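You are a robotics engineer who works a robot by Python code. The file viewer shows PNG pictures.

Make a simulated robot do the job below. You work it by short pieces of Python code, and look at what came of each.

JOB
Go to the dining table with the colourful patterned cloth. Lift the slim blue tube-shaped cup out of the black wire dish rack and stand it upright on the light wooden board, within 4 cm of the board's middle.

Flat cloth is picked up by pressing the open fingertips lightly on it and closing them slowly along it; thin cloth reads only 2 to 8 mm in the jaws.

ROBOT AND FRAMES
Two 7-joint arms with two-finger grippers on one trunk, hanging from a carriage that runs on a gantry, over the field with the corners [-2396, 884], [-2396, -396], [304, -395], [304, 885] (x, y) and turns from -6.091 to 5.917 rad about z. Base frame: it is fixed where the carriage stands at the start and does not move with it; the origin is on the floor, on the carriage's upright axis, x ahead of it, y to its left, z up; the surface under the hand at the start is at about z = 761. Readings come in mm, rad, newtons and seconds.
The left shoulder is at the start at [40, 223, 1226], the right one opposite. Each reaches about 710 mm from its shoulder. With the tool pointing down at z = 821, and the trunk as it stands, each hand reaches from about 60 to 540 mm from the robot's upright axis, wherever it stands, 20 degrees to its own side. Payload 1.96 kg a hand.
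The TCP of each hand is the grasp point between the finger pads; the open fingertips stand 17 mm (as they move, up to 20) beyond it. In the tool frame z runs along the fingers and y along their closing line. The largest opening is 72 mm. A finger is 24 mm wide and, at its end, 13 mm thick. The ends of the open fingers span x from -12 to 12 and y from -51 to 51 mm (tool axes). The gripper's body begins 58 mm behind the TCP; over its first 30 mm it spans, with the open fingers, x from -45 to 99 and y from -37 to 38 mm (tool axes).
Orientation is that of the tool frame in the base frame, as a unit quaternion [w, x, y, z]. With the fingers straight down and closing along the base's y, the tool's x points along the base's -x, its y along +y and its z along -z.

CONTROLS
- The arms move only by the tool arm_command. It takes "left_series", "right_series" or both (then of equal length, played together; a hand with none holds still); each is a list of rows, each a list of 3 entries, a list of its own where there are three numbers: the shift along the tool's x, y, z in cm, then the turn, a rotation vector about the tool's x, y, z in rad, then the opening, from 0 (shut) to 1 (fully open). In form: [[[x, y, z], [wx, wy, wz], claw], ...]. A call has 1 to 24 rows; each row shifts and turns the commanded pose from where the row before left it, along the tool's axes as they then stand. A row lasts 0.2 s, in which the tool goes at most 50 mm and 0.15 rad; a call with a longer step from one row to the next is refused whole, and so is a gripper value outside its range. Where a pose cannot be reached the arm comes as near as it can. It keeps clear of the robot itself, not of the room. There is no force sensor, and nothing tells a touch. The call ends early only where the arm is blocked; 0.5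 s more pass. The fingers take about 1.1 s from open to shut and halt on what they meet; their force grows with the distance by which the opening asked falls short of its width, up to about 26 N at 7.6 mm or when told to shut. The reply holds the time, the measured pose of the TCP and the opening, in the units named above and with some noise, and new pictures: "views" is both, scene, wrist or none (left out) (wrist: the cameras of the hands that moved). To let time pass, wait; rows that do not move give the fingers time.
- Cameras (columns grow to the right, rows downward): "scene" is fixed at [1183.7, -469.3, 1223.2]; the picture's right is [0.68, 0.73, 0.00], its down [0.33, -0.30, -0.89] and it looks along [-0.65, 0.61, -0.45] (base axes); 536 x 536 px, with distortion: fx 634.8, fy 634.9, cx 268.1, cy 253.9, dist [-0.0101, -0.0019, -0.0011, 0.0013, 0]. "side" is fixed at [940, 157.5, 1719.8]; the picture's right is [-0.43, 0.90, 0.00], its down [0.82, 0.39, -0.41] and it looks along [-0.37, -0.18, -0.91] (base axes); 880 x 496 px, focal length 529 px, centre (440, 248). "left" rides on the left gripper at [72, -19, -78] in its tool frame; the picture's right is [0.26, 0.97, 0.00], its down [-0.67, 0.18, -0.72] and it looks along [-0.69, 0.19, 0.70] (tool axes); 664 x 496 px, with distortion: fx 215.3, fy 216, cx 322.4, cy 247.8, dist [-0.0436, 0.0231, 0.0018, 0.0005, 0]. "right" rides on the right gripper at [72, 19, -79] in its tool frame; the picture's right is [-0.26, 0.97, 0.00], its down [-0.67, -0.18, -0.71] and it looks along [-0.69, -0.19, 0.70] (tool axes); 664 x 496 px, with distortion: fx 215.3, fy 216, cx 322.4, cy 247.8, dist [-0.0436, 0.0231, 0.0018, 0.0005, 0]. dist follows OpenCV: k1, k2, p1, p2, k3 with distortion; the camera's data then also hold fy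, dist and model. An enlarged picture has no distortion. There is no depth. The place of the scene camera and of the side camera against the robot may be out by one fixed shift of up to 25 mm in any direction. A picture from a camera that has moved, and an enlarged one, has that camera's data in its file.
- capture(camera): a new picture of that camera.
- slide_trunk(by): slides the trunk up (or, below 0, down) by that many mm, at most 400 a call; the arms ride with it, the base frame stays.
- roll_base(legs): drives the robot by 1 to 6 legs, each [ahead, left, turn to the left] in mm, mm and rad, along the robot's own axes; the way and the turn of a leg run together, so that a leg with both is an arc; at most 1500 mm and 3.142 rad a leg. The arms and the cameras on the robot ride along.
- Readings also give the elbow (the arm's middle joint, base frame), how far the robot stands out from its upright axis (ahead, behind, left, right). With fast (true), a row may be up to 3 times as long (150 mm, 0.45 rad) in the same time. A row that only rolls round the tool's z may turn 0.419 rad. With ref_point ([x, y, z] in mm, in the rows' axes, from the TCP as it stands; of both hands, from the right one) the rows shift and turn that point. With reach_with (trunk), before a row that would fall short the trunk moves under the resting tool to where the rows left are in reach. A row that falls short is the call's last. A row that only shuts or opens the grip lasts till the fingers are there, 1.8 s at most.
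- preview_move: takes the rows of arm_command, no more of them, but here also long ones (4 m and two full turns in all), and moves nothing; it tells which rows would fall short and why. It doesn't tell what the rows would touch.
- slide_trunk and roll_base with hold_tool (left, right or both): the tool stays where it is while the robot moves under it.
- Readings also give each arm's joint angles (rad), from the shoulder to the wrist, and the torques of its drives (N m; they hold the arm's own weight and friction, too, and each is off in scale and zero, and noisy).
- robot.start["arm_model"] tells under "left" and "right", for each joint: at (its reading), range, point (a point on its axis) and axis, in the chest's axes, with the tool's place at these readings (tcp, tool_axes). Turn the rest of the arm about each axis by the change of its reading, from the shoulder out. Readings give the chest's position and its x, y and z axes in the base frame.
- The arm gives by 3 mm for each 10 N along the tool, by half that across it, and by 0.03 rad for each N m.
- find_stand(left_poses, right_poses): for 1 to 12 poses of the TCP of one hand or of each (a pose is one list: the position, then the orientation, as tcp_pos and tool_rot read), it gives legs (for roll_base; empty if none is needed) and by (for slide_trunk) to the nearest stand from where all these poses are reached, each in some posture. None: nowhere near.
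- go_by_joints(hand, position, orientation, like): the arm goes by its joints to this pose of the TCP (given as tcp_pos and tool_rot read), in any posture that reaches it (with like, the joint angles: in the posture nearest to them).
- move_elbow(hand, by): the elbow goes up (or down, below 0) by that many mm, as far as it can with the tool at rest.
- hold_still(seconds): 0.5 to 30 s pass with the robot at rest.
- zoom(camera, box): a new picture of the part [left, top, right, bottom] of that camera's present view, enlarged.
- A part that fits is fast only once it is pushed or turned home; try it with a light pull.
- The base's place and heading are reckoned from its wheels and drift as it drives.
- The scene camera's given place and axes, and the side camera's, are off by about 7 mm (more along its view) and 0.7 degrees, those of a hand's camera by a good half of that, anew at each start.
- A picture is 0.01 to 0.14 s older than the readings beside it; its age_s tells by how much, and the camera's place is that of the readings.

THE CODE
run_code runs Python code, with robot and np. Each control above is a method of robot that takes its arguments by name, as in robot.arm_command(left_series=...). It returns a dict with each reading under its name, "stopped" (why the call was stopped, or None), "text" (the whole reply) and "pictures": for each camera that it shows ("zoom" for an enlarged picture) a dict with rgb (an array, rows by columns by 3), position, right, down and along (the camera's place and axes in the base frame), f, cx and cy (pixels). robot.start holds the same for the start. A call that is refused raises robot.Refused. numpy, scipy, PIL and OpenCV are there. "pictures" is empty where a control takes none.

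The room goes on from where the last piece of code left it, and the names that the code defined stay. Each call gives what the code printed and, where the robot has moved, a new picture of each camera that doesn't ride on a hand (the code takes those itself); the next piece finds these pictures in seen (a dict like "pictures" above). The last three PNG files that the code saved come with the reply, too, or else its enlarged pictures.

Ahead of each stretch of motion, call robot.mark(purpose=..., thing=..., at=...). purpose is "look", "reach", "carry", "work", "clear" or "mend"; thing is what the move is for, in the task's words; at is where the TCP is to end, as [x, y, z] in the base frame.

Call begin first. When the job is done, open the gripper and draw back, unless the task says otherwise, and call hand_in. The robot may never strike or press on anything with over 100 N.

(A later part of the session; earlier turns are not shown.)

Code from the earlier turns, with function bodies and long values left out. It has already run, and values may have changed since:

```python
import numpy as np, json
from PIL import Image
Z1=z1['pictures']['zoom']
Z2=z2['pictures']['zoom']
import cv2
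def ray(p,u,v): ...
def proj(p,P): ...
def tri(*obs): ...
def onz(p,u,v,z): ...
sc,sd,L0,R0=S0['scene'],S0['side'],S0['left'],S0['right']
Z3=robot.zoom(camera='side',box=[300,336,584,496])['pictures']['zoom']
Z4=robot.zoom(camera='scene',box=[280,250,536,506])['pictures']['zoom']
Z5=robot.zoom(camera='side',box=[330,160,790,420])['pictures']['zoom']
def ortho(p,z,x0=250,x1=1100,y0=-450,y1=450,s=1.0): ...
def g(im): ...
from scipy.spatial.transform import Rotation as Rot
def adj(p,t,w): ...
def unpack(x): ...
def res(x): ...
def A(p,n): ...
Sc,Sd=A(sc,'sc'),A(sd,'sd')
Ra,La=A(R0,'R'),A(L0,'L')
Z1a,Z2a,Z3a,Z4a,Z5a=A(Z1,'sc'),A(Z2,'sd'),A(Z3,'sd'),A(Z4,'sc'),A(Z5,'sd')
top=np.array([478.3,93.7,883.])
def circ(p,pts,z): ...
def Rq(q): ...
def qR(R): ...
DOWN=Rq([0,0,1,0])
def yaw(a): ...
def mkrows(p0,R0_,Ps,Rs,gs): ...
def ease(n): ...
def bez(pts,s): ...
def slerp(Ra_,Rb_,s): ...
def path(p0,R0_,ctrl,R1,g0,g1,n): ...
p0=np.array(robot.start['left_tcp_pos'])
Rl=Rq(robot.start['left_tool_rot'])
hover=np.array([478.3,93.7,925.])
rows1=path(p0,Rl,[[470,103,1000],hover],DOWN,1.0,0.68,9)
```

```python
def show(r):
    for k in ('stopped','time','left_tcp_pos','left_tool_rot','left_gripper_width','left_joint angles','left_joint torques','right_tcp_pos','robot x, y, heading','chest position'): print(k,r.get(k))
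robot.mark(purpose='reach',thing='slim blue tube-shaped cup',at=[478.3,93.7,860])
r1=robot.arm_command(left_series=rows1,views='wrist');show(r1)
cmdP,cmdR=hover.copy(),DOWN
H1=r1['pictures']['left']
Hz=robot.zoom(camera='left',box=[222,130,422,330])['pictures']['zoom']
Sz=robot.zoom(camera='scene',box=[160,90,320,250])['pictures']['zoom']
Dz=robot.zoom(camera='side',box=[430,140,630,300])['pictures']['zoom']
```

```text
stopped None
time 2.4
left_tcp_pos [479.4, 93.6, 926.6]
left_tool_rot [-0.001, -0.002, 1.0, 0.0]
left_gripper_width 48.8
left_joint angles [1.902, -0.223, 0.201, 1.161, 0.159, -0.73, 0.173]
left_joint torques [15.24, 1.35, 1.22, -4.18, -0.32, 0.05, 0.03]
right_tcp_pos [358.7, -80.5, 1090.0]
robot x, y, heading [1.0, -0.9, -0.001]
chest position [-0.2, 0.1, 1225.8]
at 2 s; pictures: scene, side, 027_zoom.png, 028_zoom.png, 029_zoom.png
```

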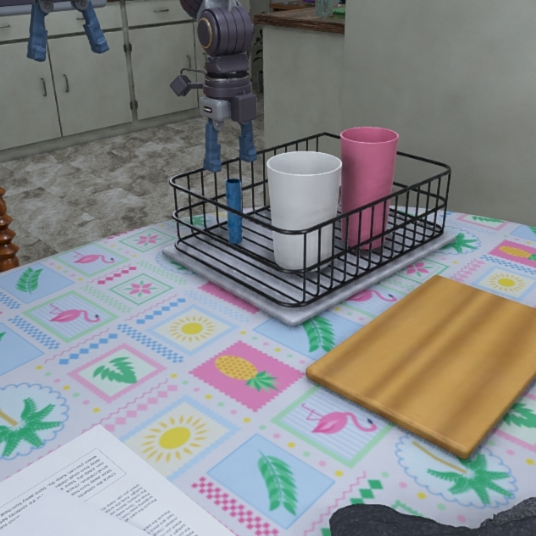

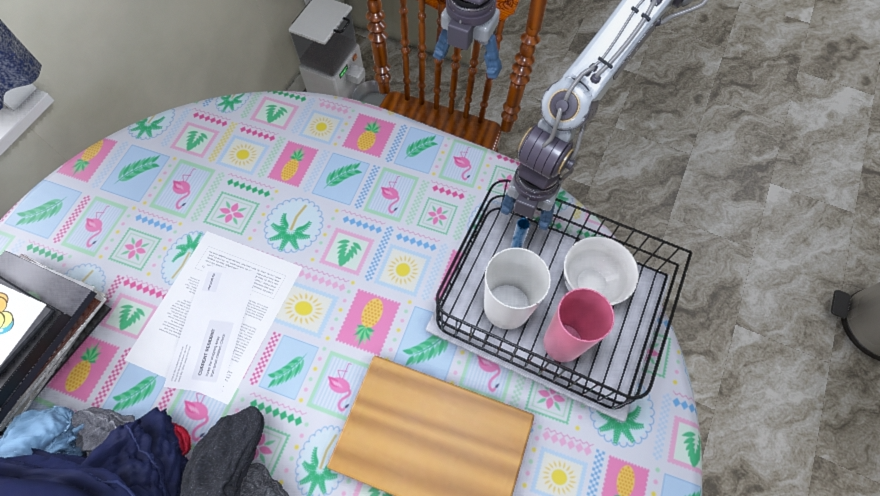

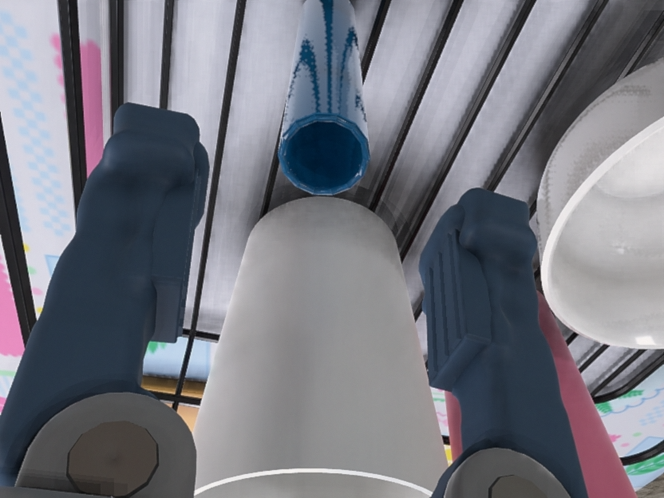

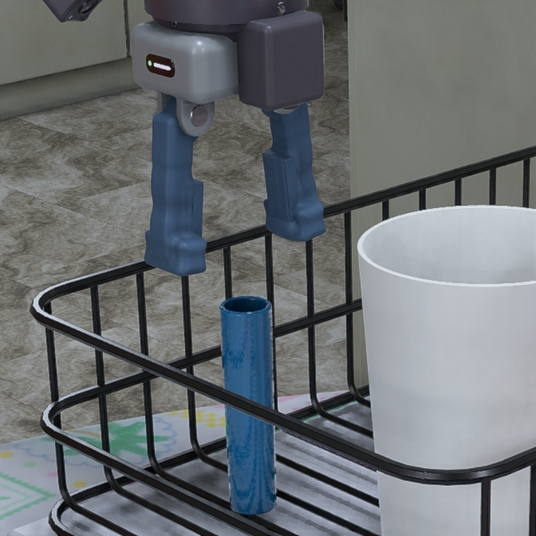

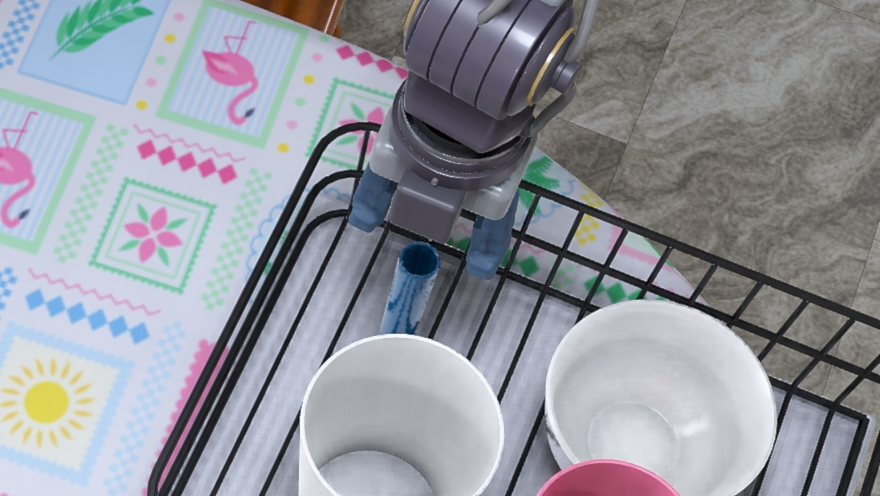

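```python
Hza,Sza,Dza=A(Hz,'L'),A(Sz,'sc'),A(Dz,'sd')
print('top, hand cam raw/adj',onz(Hz,324,153.5,883),onz(Hza,324,153.5,883))
print('top 3',tri((Hza,324,153.5),(Sza,245.5,305),(Dza,419,259.5)))
a=tri((Sza,175,265),(Dza,364,222));b=tri((Sza,295,231),(Dza,482,270));print(a,b,(a[0]+b[0])/2)
# near edges of finger ends in the hand camera, at tip height
zt_=r1['left_tcp_pos'][2]-19
a=onz(Hza,158,108,zt_);b=onz(Hza,497,194,zt_);print(a,b,(a+b)/2)
print(proj(Hza,top),proj(Hz,top))
print('dia',np.linalg.norm(onz(Hza,278,150,883)-onz(Hza,370,157,883)))
```

```text
top, hand cam raw/adj [480.1  92.1 883. ] [480.6  93.9 883. ]
top 3 (array([479.3,  93.3, 883.9]), [0.9, 0.9, 0.7])
(array([481. ,  56.5, 909.9]), [3.1, 3.1]) (array([480.5, 126.2, 909. ]), [3.1, 3.1]) [480.75  91.35 909.45]
[465.4  56.8 907.6] [465.7 129.9 907.6] [465.55  93.35 907.6 ]
[[325.35419288 145.66434711]] [[331.61450025 148.86513586]]
dia 24.025195108468935
at 2 s; pictures: none, as the robot has not moved
```

```python
grasp=np.array([478.6,93.9,860.])
rows=path(cmdP,cmdR,[grasp],DOWN,0.68,0.58,5)
rows+=[[[0,0,0],[0,0,0],g_] for g_ in (0.48,0.40,0.33,0.26,0.1)]
r2=robot.arm_command(left_series=rows,views='wrist');show(r2)
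cmdP=grasp.copy()
Hz2=robot.zoom(camera='left',box=[222,130,422,330])['pictures']['zoom']
Sz2=robot.zoom(camera='scene',box=[160,110,320,270])['pictures']['zoom']
```

```text
stopped None
time 5.9
left_tcp_pos [479.7, 92.5, 860.4]
left_tool_rot [0.001, -0.002, 1.0, 0.002]
left_gripper_width 23.0
left_joint angles [1.674, -0.248, 0.147, 0.979, 0.162, -0.686, 0.162]
left_joint torques [15.57, -0.16, 0.64, -4.29, -0.16, -0.03, 0.05]
right_tcp_pos [358.7, -80.5, 1090.0]
robot x, y, heading [1.0, -0.9, -0.001]
chest position [-0.2, 0.1, 1225.8]
at 6 s; pictures: scene, side, 032_zoom.png, 033_zoom.png
```

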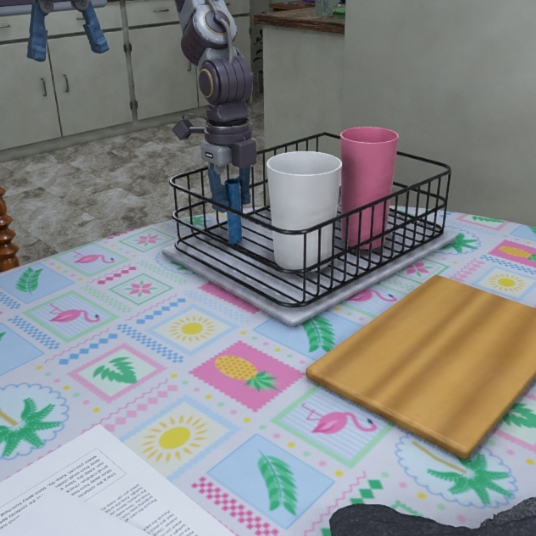

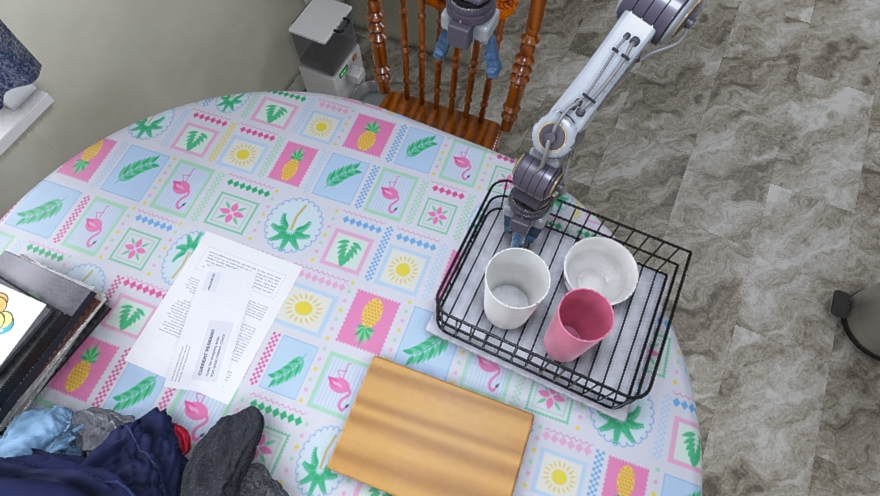

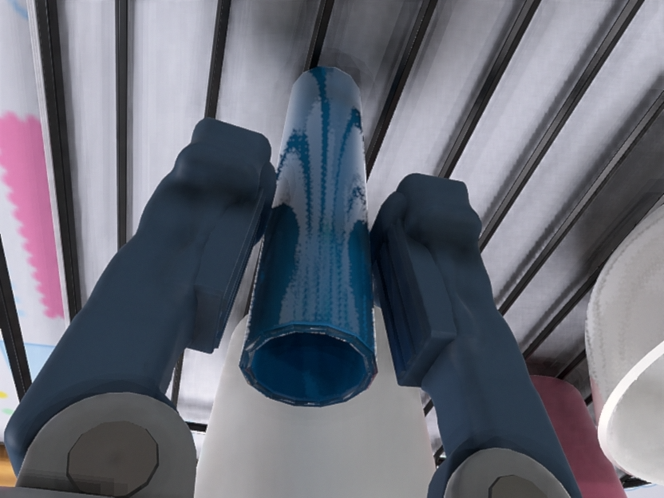

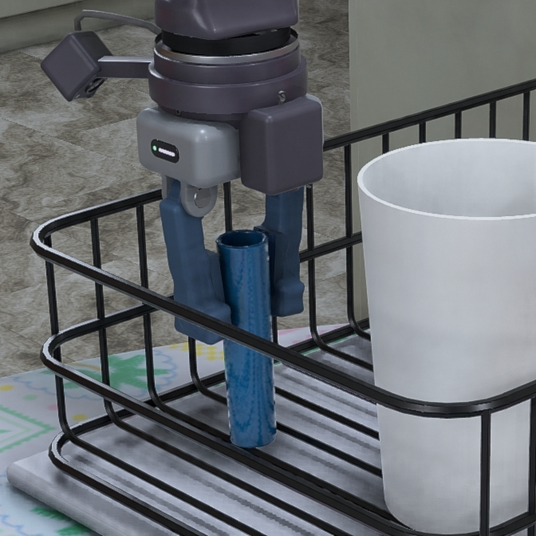

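```python
robot.mark(purpose='carry',thing='slim blue tube-shaped cup',at=[861.5,99,852])
liftP=np.array([495,165,1042.])
rows=path(cmdP,cmdR,[[478.6,93.9,940],[478.6,93.9,1020],liftP],DOWN,0.1,0.1,10)
print([round(float(np.linalg.norm(r[0])),1) for r in rows])
r3=robot.arm_command(left_series=rows,views='wrist');show(r3)
cmdP=liftP.copy()
Hz3=robot.zoom(camera='left',box=[222,130,422,330])['pictures']['zoom']
Sz3=robot.zoom(camera='scene',box=[170,0,330,160])['pictures']['zoom']
```

```text
[0.6, 1.7, 2.6, 3.2, 3.3, 3.0, 2.6, 2.2, 1.5, 0.6]
stopped None
time 8.4
left_tcp_pos [497.5, 166.6, 1043.5]
left_tool_rot [-0.001, -0.002, 1.0, -0.001]
left_gripper_width 23.0
left_joint angles [2.208, -0.07, 0.138, 1.283, 0.112, -0.923, 0.052]
left_joint torques [16.02, 1.06, 0.49, -5.19, -0.15, 0.02, 0.07]
right_tcp_pos [358.6, -80.5, 1090.0]
robot x, y, heading [1.0, -0.9, -0.001]
chest position [-0.2, 0.1, 1225.8]
at 8 s; pictures: scene, side, 036_zoom.png, 037_zoom.png
```

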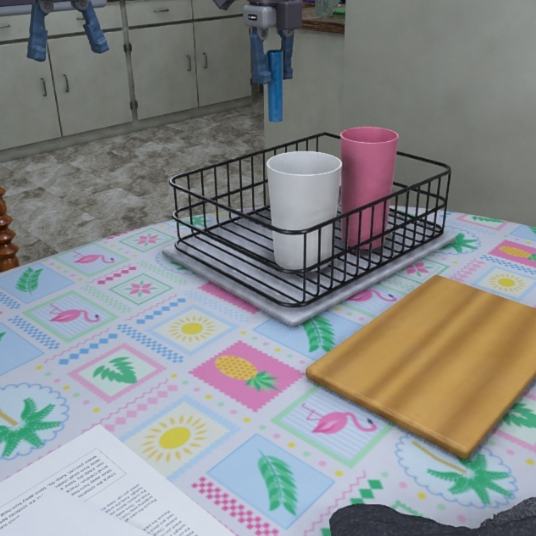

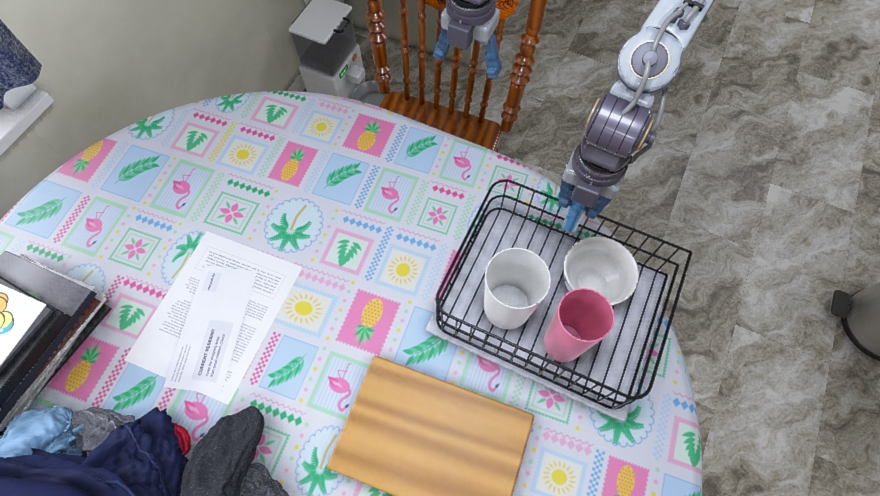

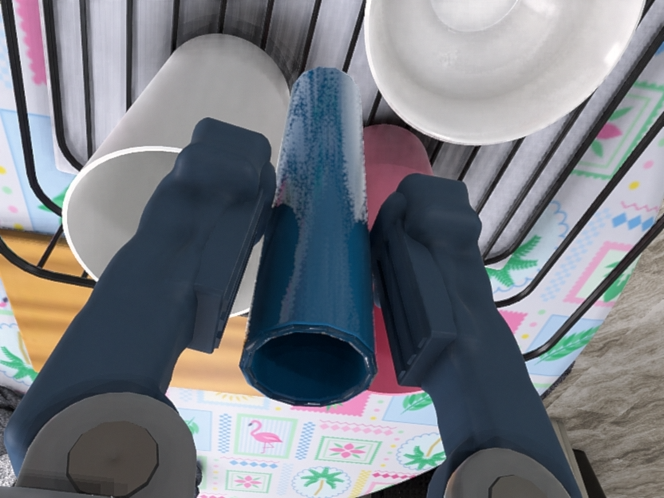

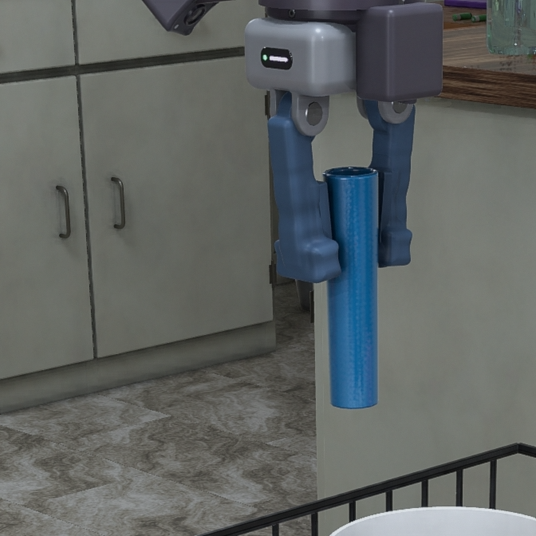

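```python
Dz3=robot.zoom(camera='side',box=[530,170,630,250])['pictures']['zoom']
r4=robot.roll_base(legs=[[275,125,-0.42]]);show(r4)
H4=robot.capture(camera='left')['pictures']['left']
Image.fromarray(H4['rgb']).resize((1328,992),Image.LANCZOS).save('h4.png')
```

```text
stopped None
time 10.7
left_tcp_pos [806.3, 17.5, 1042.5]
left_tool_rot [-0.001, 0.205, 0.979, -0.002]
left_gripper_width 23.0
left_joint angles [2.208, -0.07, 0.138, 1.283, 0.112, -0.922, 0.052]
left_joint torques [15.05, 0.81, 0.57, -5.97, -0.19, -0.06, 0.03]
right_tcp_pos [582.0, -151.8, 1089.7]
robot x, y, heading [285.2, 70.5, -0.413]
chest position [286.0, 66.6, 1226.5]
at 11 s; pictures: scene, side, h4.png
```

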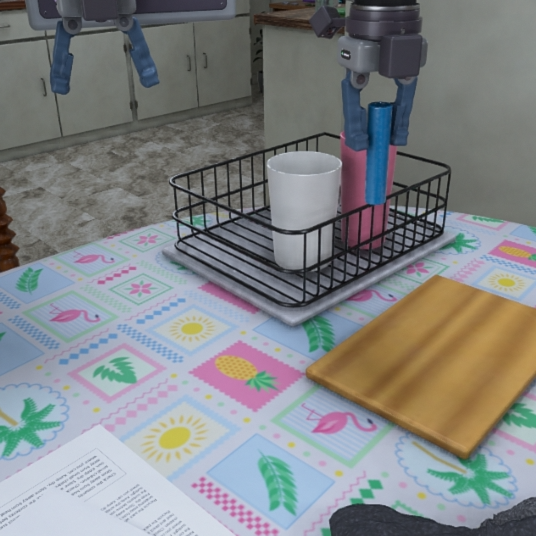

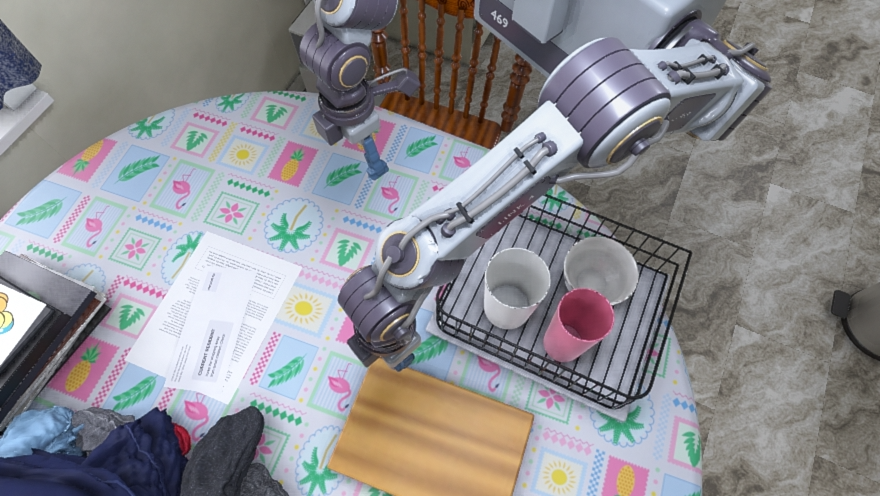

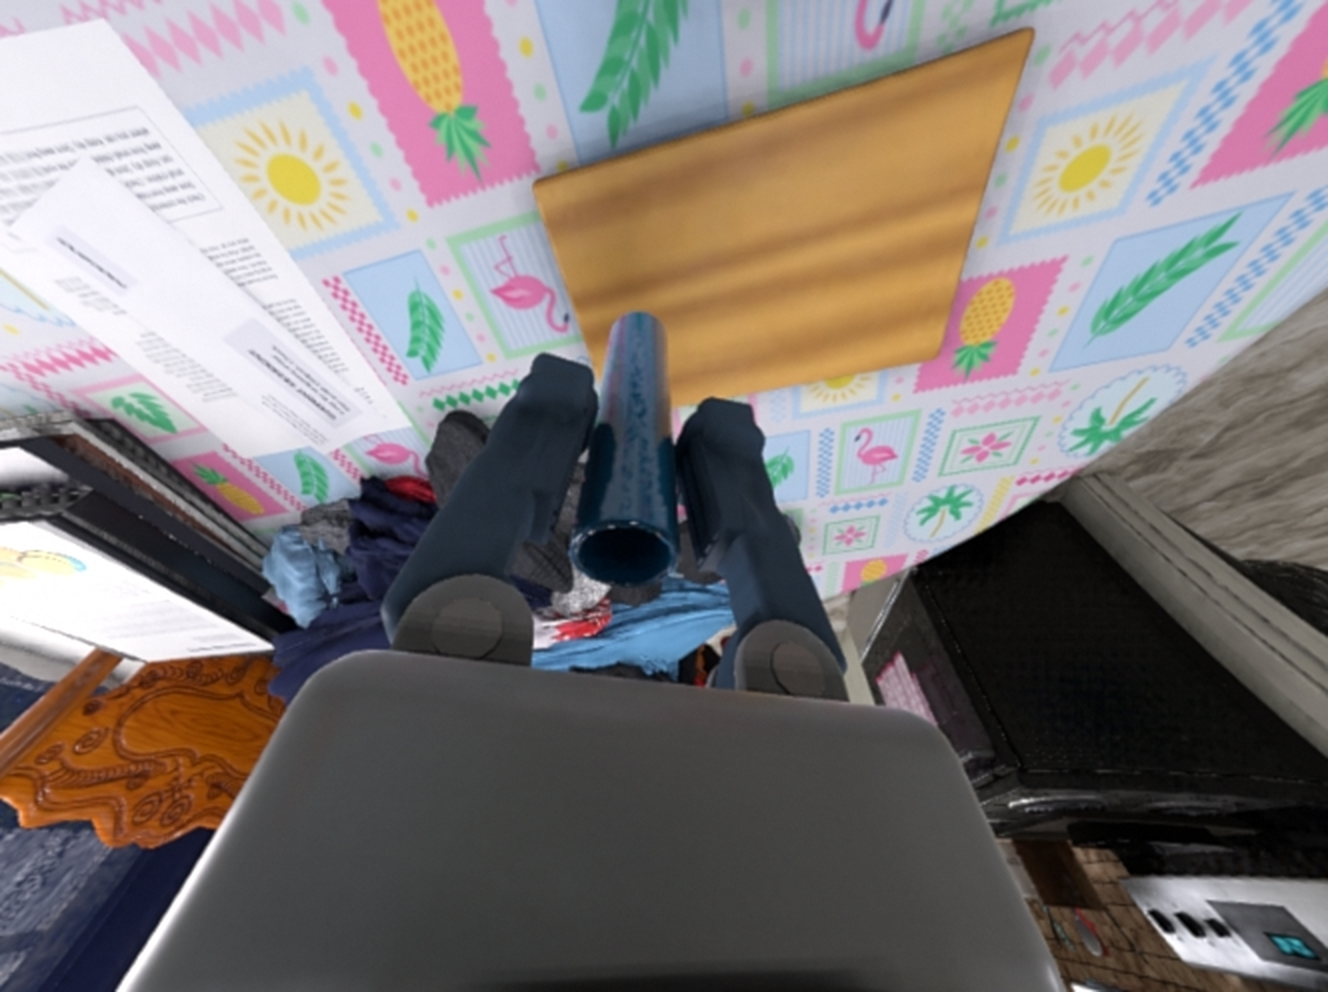

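```python
for z in (772,775,778):
    cs=[onz(H4,u/2-.25,v/2-.25,z) for u,v in ((532,181),(1034,27),(939,359))]
    print(z,cs,(cs[0]+cs[2])/2)
Rcur=yaw(-0.413);Pcur=np.array(r4['left_tcp_pos'])
pre=np.array([861.5,99,870.])
rows5=path(Pcur,Rcur,[[855,90,990],[861.5,99,930],pre],Rcur,0.1,0.1,10)
print([round(float(np.linalg.norm(r[0])),1) for r in rows5])
print(robot.preview_move(left_series=rows5+[[[0,0,2.2],[0,0,0],0.1]])['text'])
Sz4=robot.zoom(camera='scene',box=[315,85,445,215])['pictures']['zoom']
B1=robot.zoom(camera='scene',box=[295,345,385,435])['pictures']['zoom']
B2=robot.zoom(camera='scene',box=[420,390,510,480])['pictures']['zoom']
```

```text
772 [array([777.2, -55.9, 772. ]), array([755.4, 239. , 772. ]), array([953.3, 257.1, 772. ])] [865.25 100.6  772.  ]
775 [array([776.9, -55.1, 775. ]), array([755.2, 237.2, 775. ]), array([951.5, 255.1, 775. ])] [864.2 100.  775. ]
778 [array([776.5, -54.4, 778. ]), array([755. , 235.4, 778. ]), array([949.6, 253.1, 778. ])] [863.05  99.35 778.  ]
[0.7, 2.0, 2.8, 3.2, 3.1, 2.9, 2.5, 2.0, 1.3, 0.4]
every row is in reach
at 11 s; pictures: scene, side, 044_zoom.png, 045_zoom.png, 046_zoom.png
```

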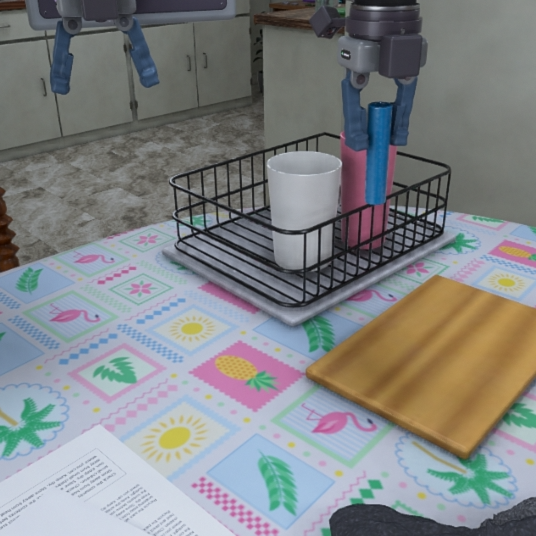

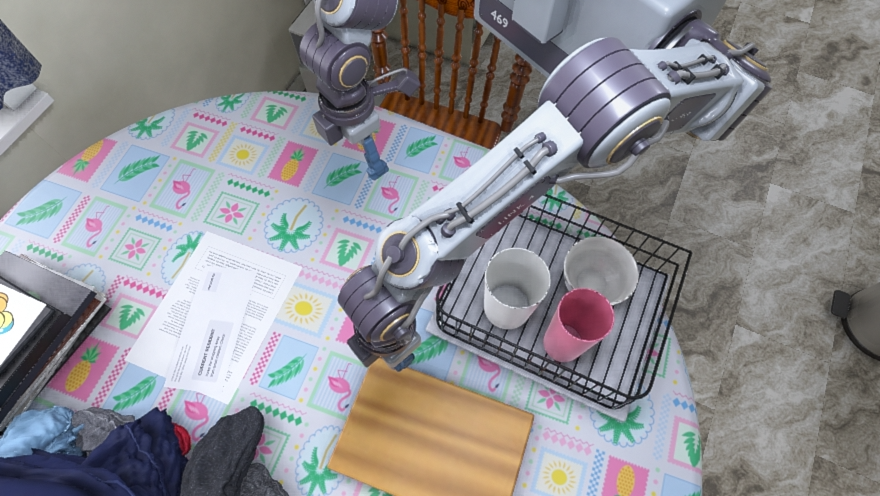

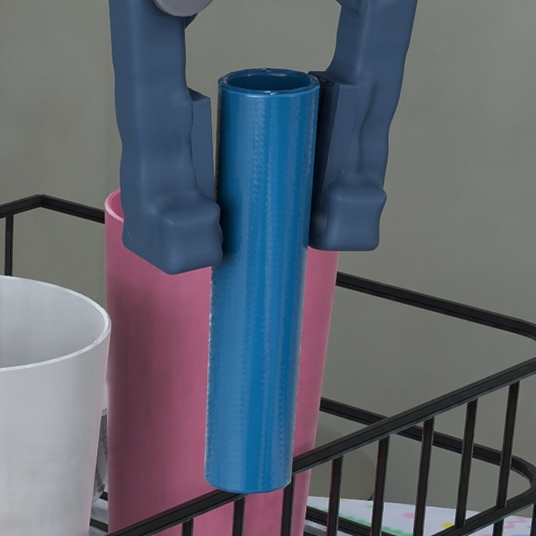

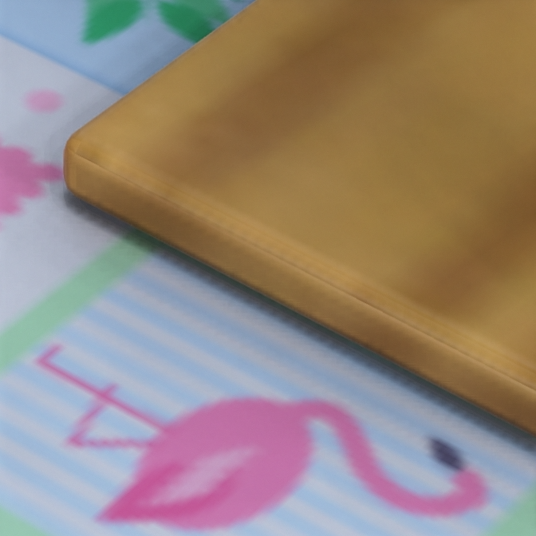

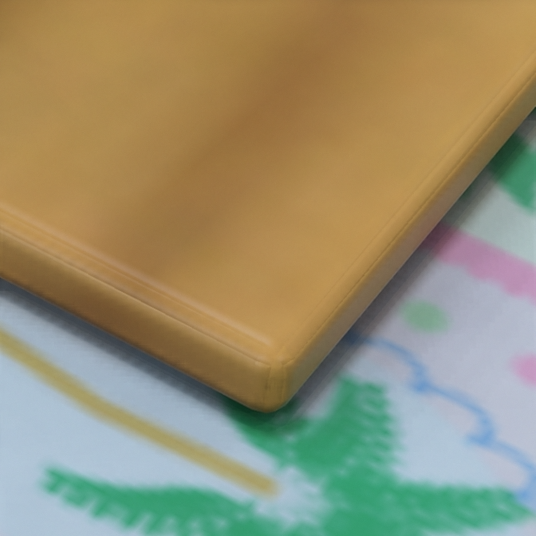

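```python
pre=np.array([862.,99.5,868.])
rows5=path(Pcur,Rcur,[[855,90,990],[862,99.5,930],pre],Rcur,0.1,0.1,10)
r5=robot.arm_command(left_series=rows5,views='wrist');show(r5)
Hz5=robot.zoom(camera='left',box=[222,130,422,330])['pictures']['zoom']
Sz5=robot.zoom(camera='scene',box=[400,225,536,375])['pictures']['zoom']
Dz5=robot.zoom(camera='side',box=[360,380,500,490])['pictures']['zoom']
```

```text
stopped None
time 13.4
left_tcp_pos [863.4, 100.0, 868.5]
left_tool_rot [-0.001, 0.205, 0.979, -0.002]
left_gripper_width 23.0
left_joint angles [1.621, 0.093, 0.009, 0.822, 0.017, -0.799, -0.101]
left_joint torques [16.57, -1.42, 0.43, -5.11, -0.11, -0.06, 0.1]
right_tcp_pos [582.4, -151.8, 1089.6]
robot x, y, heading [285.7, 70.6, -0.415]
chest position [286.5, 66.7, 1226.5]
at 13 s; pictures: scene, side, 049_zoom.png, 050_zoom.png, 051_zoom.png
```

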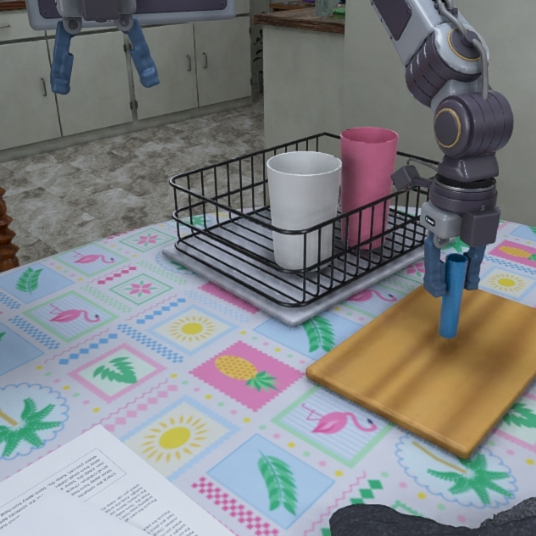

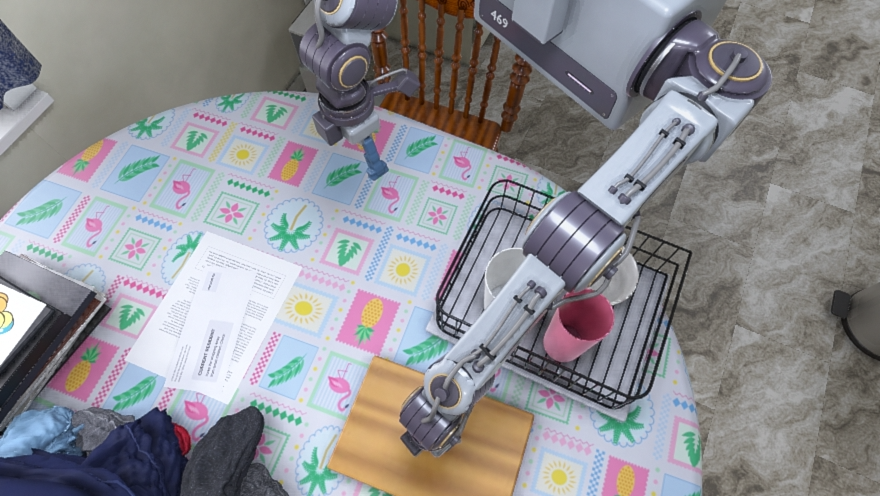

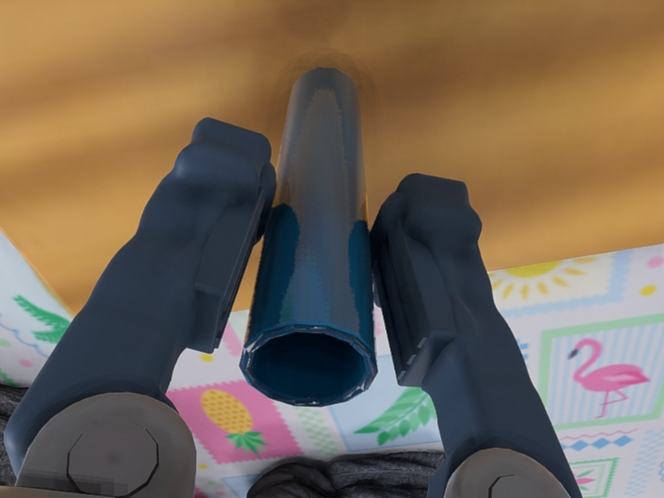

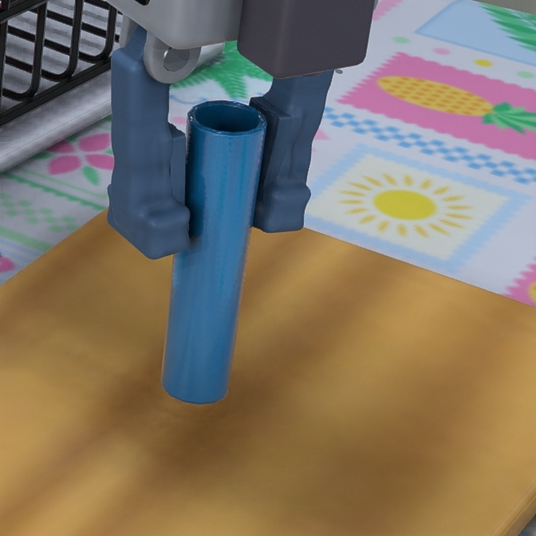

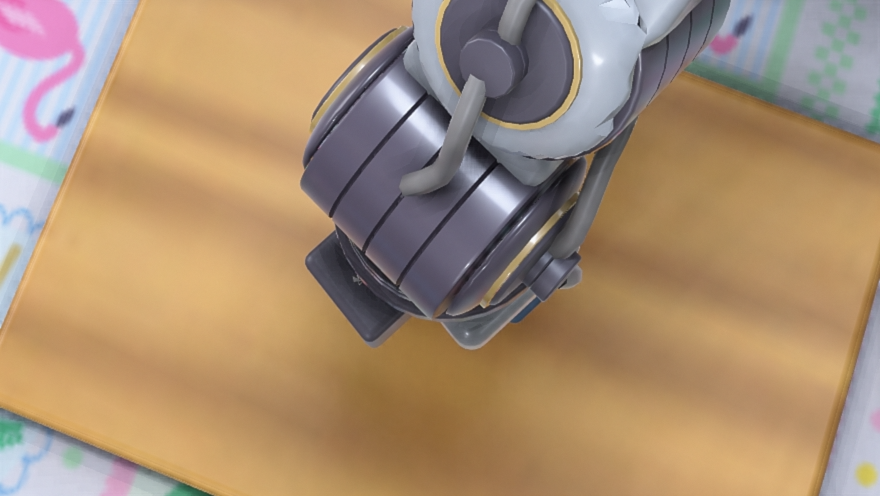

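```python
Sz5a=A(Sz5,'sc');T5=np.array(r5['left_tcp_pos'])
print('pred top/bot',proj(Sz5a,[T5+[0,0,22.8],T5+[0,0,-77]]),' seen (227,118),(195.5,386)')
H5=r5['pictures']['left']
# table height from the two hand camera views: best match of the rectified pictures
def score(pa,pb,z,box):
    a=ortho(pa,z,*box).astype('f4');b=ortho(pb,z,*box).astype('f4')
    a=cv2.GaussianBlur(a,(0,0),1);b=cv2.GaussianBlur(b,(0,0),1)
    a-=a.mean((0,1));b-=b.mean((0,1));return float((a*b).sum()/np.sqrt((a*a).sum()*(b*b).sum()))
Image.fromarray(np.hstack([ortho(H4,762,700,1100,-200,400),ortho(H5,762,700,1100,-200,400)])).save('o2.png')
Image.fromarray(H5['rgb']).resize((1328,992),Image.LANCZOS).save('h5.png')
B1a,B2a=A(B1,'sc'),A(B2,'sc')
P=onz(B2a,272,411,762.5);print(P)
for z in (772,774,776,778): print(z,proj(B2a,[P[0],P[1],z]))
```

```text
pred top/bot [[246.13816763 113.83995575]
 [208.85503523 383.53771961]]  seen (227,118),(195.5,386)
[971.1 -38.2 762.5]
772 [[279.60414376 366.82850977]]
774 [[281.19276068 357.39129772]]
776 [[282.78611839 347.92592287]]
778 [[284.38423815 338.43225896]]
at 13 s; pictures: o2.png, h5.png
```

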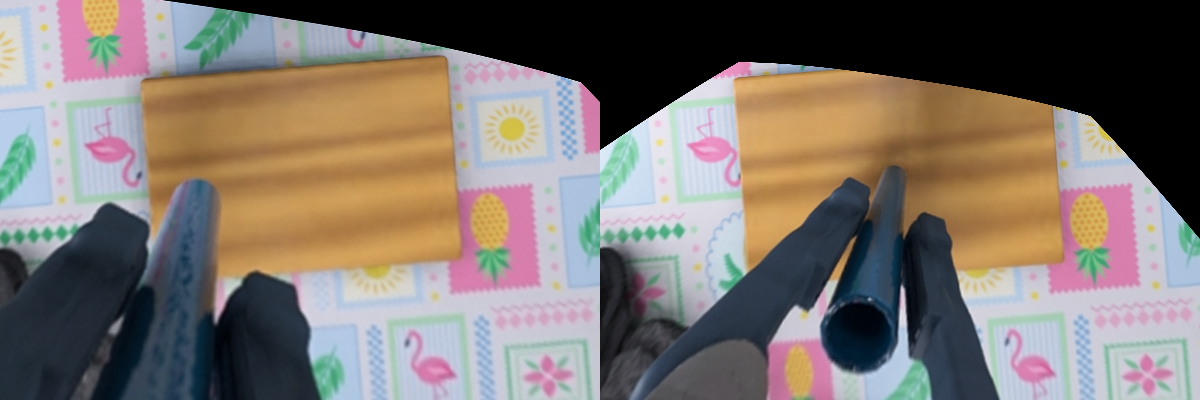

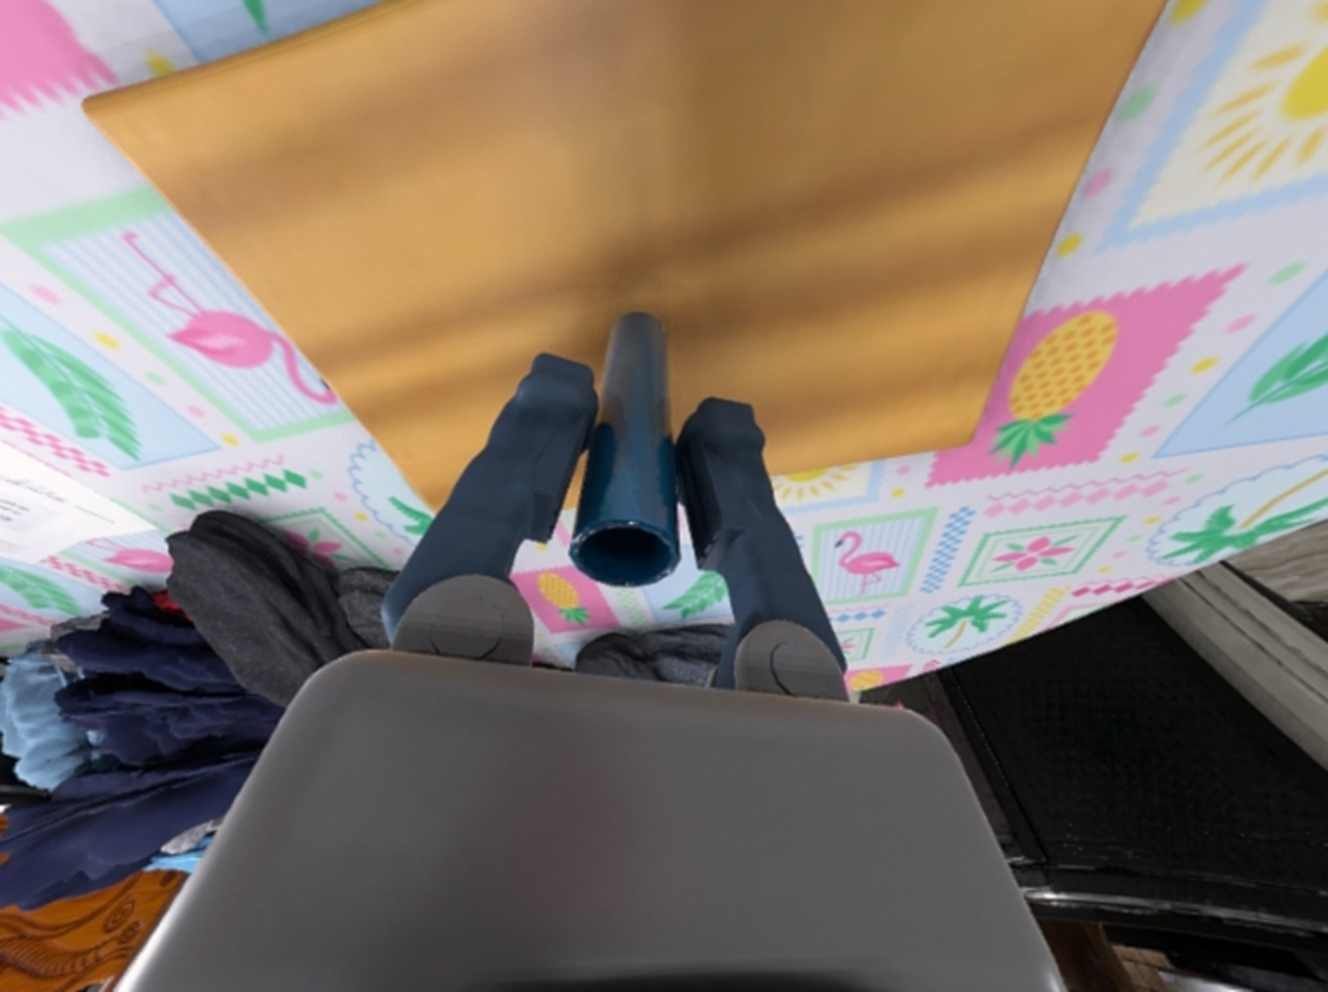

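```python
h=lambda u,v:(u/2-.25,v/2-.25)
print(tri((H4,*h(533,183)),(H5,*h(82,101))), tri((H4,*h(938,358)),(H5,*h(971,443))))
for z in (758,760,762,764,766):
    print(z,round(score(H4,H5,z,(895,980,262,330)),3),round(score(H4,H5,z,(810,890,-125,-72)),3))
for z in (770,773,775,777,779,782):
    print('board',z,round(score(H4,H5,z,(820,940,170,230)),3),round(score(H4,H5,z,(800,890,-35,20)),3))
```

```text
(array([778.4, -55.7, 771.3]), [0.1, 0.1]) (array([952.8, 256.6, 771. ]), [0.0, 0.0])
758 0.979 0.976
760 0.99 0.981
762 0.991 0.932
764 0.984 0.851
766 0.968 0.764
board 770 0.792 0.371
board 773 0.809 0.349
board 775 0.819 0.335
board 777 0.827 0.321
board 779 0.833 0.307
board 782 0.838 0.286
at 13 s; pictures: none, as the robot has not moved
```

```python
rows=[[[0,0,d],[0,0,0],0.1] for d in (0.4,0.5,0.4,0.25,0.12)]
r6=robot.arm_command(left_series=rows,views='wrist');show(r6)
Hz6=robot.zoom(camera='left',box=[222,130,422,330])['pictures']['zoom']
Sz6=robot.zoom(camera='scene',box=[400,225,536,375])['pictures']['zoom']
```

```text
stopped None
time 14.7
left_tcp_pos [862.9, 98.2, 853.0]
left_tool_rot [-0.001, 0.205, 0.979, -0.002]
left_gripper_width 23.0
left_joint angles [1.557, 0.091, 0.014, 0.75, 0.014, -0.81, -0.098]
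left_joint torques [15.1, -0.08, 0.49, -4.79, -0.12, 0.08, 0.05]
right_tcp_pos [582.5, -151.8, 1089.7]
robot x, y, heading [285.7, 70.6, -0.415]
chest position [286.4, 67.1, 1226.6]
at 15 s; pictures: scene, side, 054_zoom.png, 055_zoom.png
```

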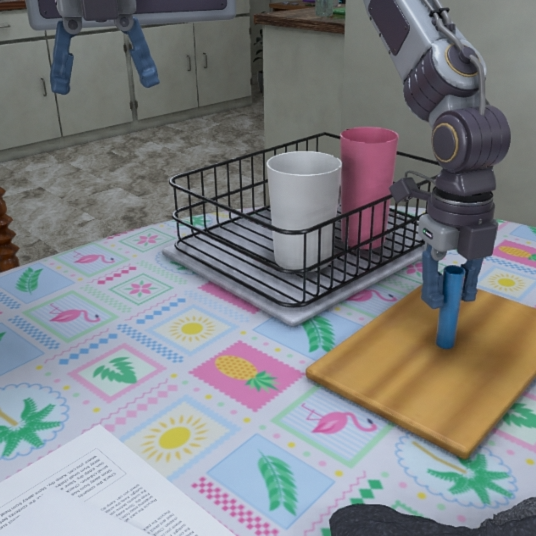

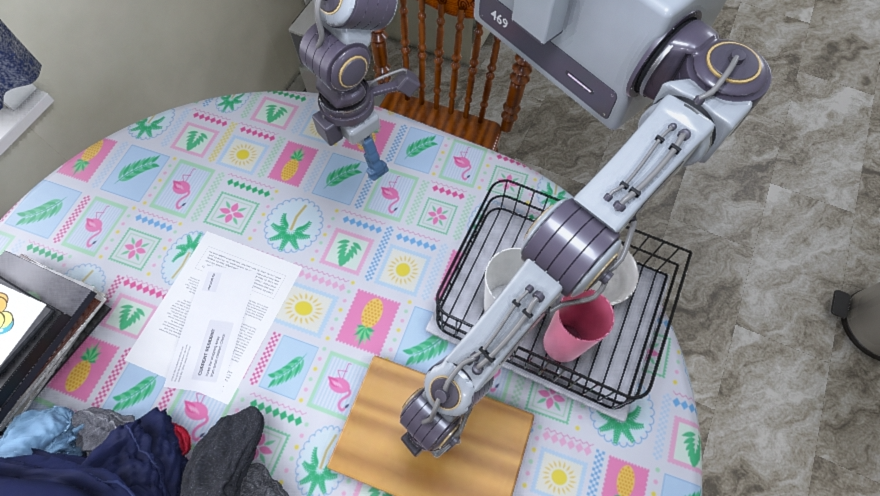

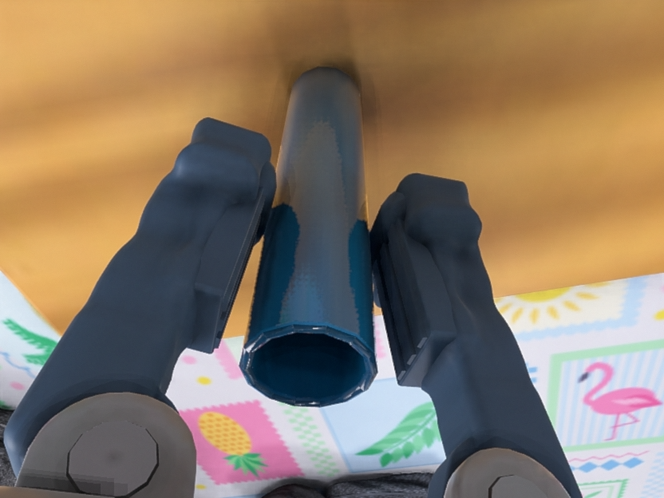

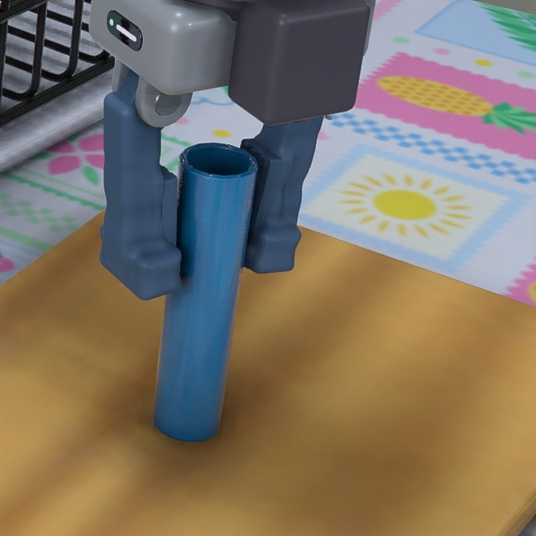

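```python
rs=[robot.capture(camera='left') for _ in range(6)]
for k in ('left_tcp_pos','left_joint torques'):
    if k in rs[0]:
        a=np.array([r[k] for r in rs]);print(k,a.mean(0).round(2),a.std(0).round(2))
print(rs[-1].get('time'))
Sz7=robot.zoom(camera='scene',box=[415,310,475,370])['pictures']['zoom']
print('foot on board',onz(A(Sz6,'sc'),187,423,777))
```

```text
None
foot on board [860.5  94.5 777. ]
at 15 s; pictures: 063_zoom.png
```

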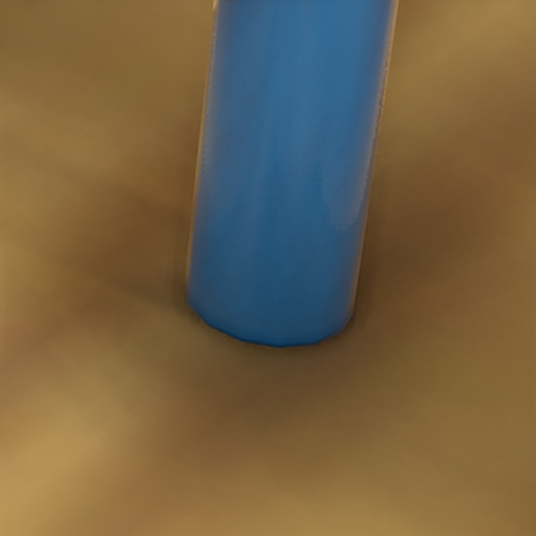

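```python
robot.mark(purpose='clear',thing='slim blue tube-shaped cup',at=[850,103,975])
rows=[[[0,0,0],[0,0,0],g_] for g_ in (0.29,0.36,0.46,0.62)]
P6=np.array([862.,99.5,851.5])
rows+=path(P6,Rcur,[[862,99.5,910],[862,99.5,950],[850,103,975]],Rcur,0.7,1.0,7)
r7=robot.arm_command(left_series=rows,views='wrist');show(r7)
Hz7=robot.zoom(camera='left',box=[172,60,472,330])['pictures']['zoom']
Sz8=robot.zoom(camera='scene',box=[400,225,536,375])['pictures']['zoom']
```

```text
stopped None
time 17.7
left_tcp_pos [850.7, 102.1, 974.9]
left_tool_rot [-0.002, 0.205, 0.979, -0.001]
left_gripper_width 71.2
left_joint angles [2.028, 0.086, -0.016, 1.213, 0.035, -0.817, -0.106]
left_joint torques [16.27, -2.25, 0.4, -5.26, -0.11, -0.04, 0.07]
right_tcp_pos [582.5, -151.8, 1089.7]
robot x, y, heading [285.7, 70.6, -0.415]
chest position [286.3, 67.1, 1226.5]
at 18 s; pictures: scene, side, 065_zoom.png, 066_zoom.png
```

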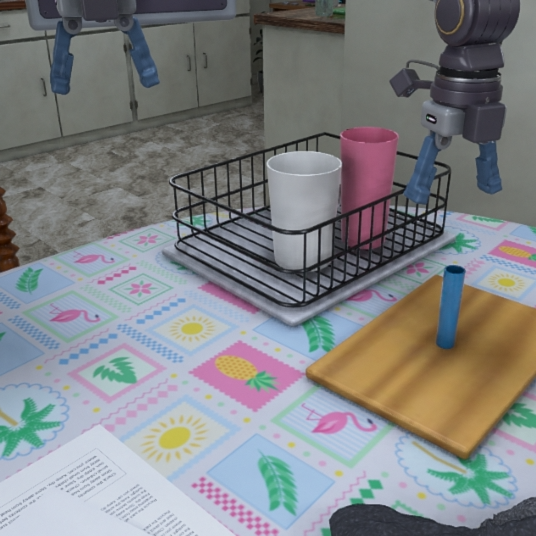

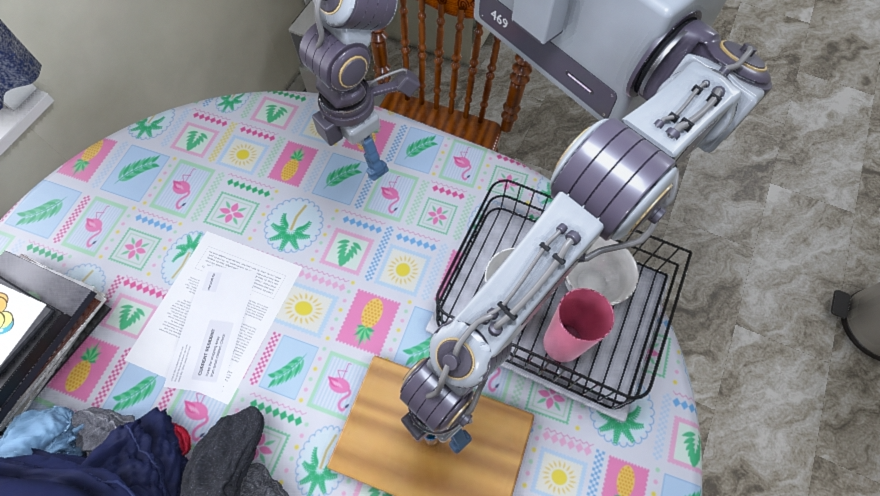

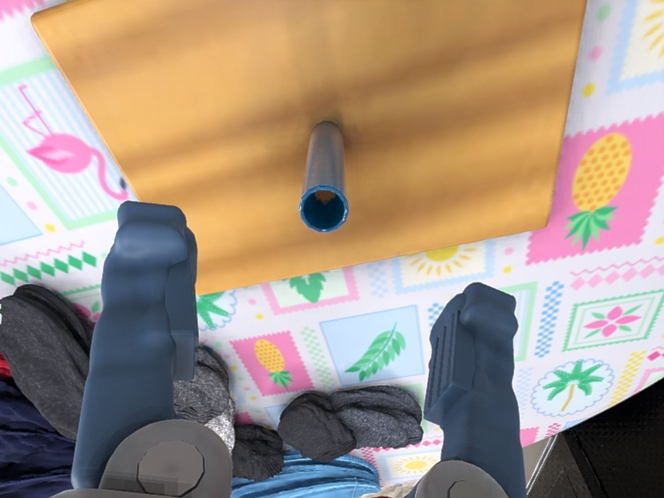

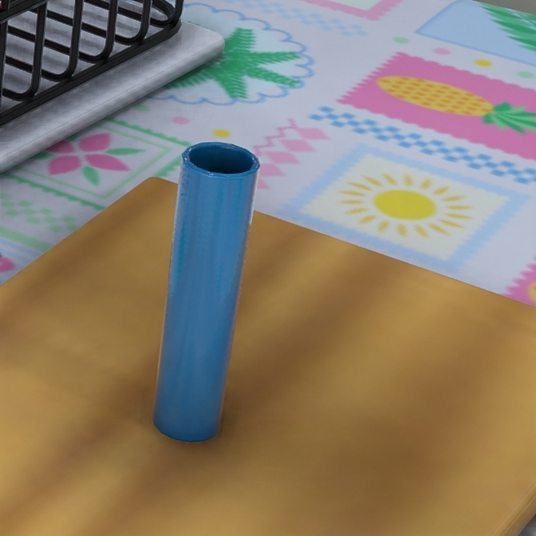

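```python
c1=onz(Hz7,31,17,772);c4=onz(Hz7,548,229,772);m=(c1+c4)/2
t=onz(Hz7,324,208,875.5);print(c1,c4,m,t,'off',np.linalg.norm((t-m)[:2]).round(1))
Sz8a=A(Sz8,'sc');f_=onz(Sz8a,187,423,777);print('scene foot',f_,'off',np.linalg.norm(f_[:2]-[861.5,99]).round(1),'plumb top px',proj(Sz8a,f_+[0,0,100]),'seen (221,160)')
now=robot.capture(camera='scene')['pictures']['scene']['rgb']
Image.fromarray(np.hstack([sc['rgb'],now,np.clip(np.abs(now.astype(int)-sc['rgb'])*3,0,255).astype('u1')])).save('diff.png')
```

```text
[778.9 -56.  772. ] [954.7 257.1 772. ] [866.8  100.55 772.  ] [862.7  95.8 875.5] off 6.3
scene foot [860.5  94.5 777. ] off 4.6 plumb top px [[222.69357544 157.24089378]] seen (221,160)
at 18 s; pictures: diff.png
```

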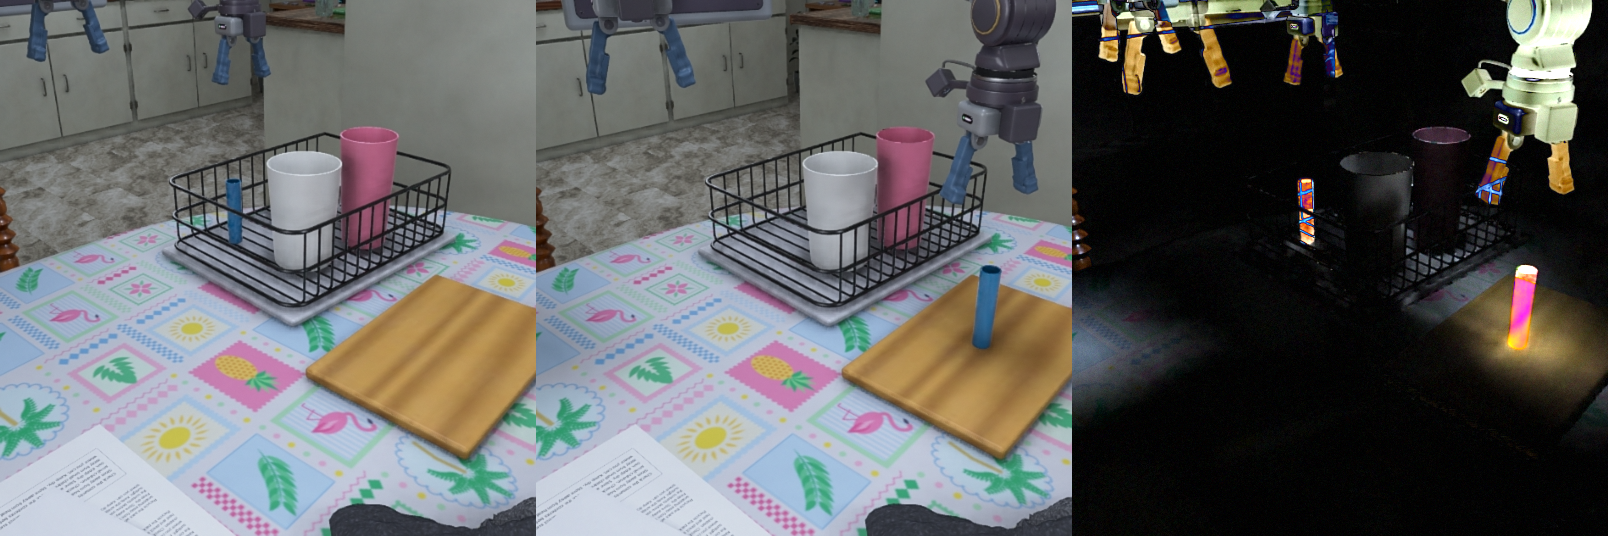

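Request:
hand_in()

```text
Handed in.
```

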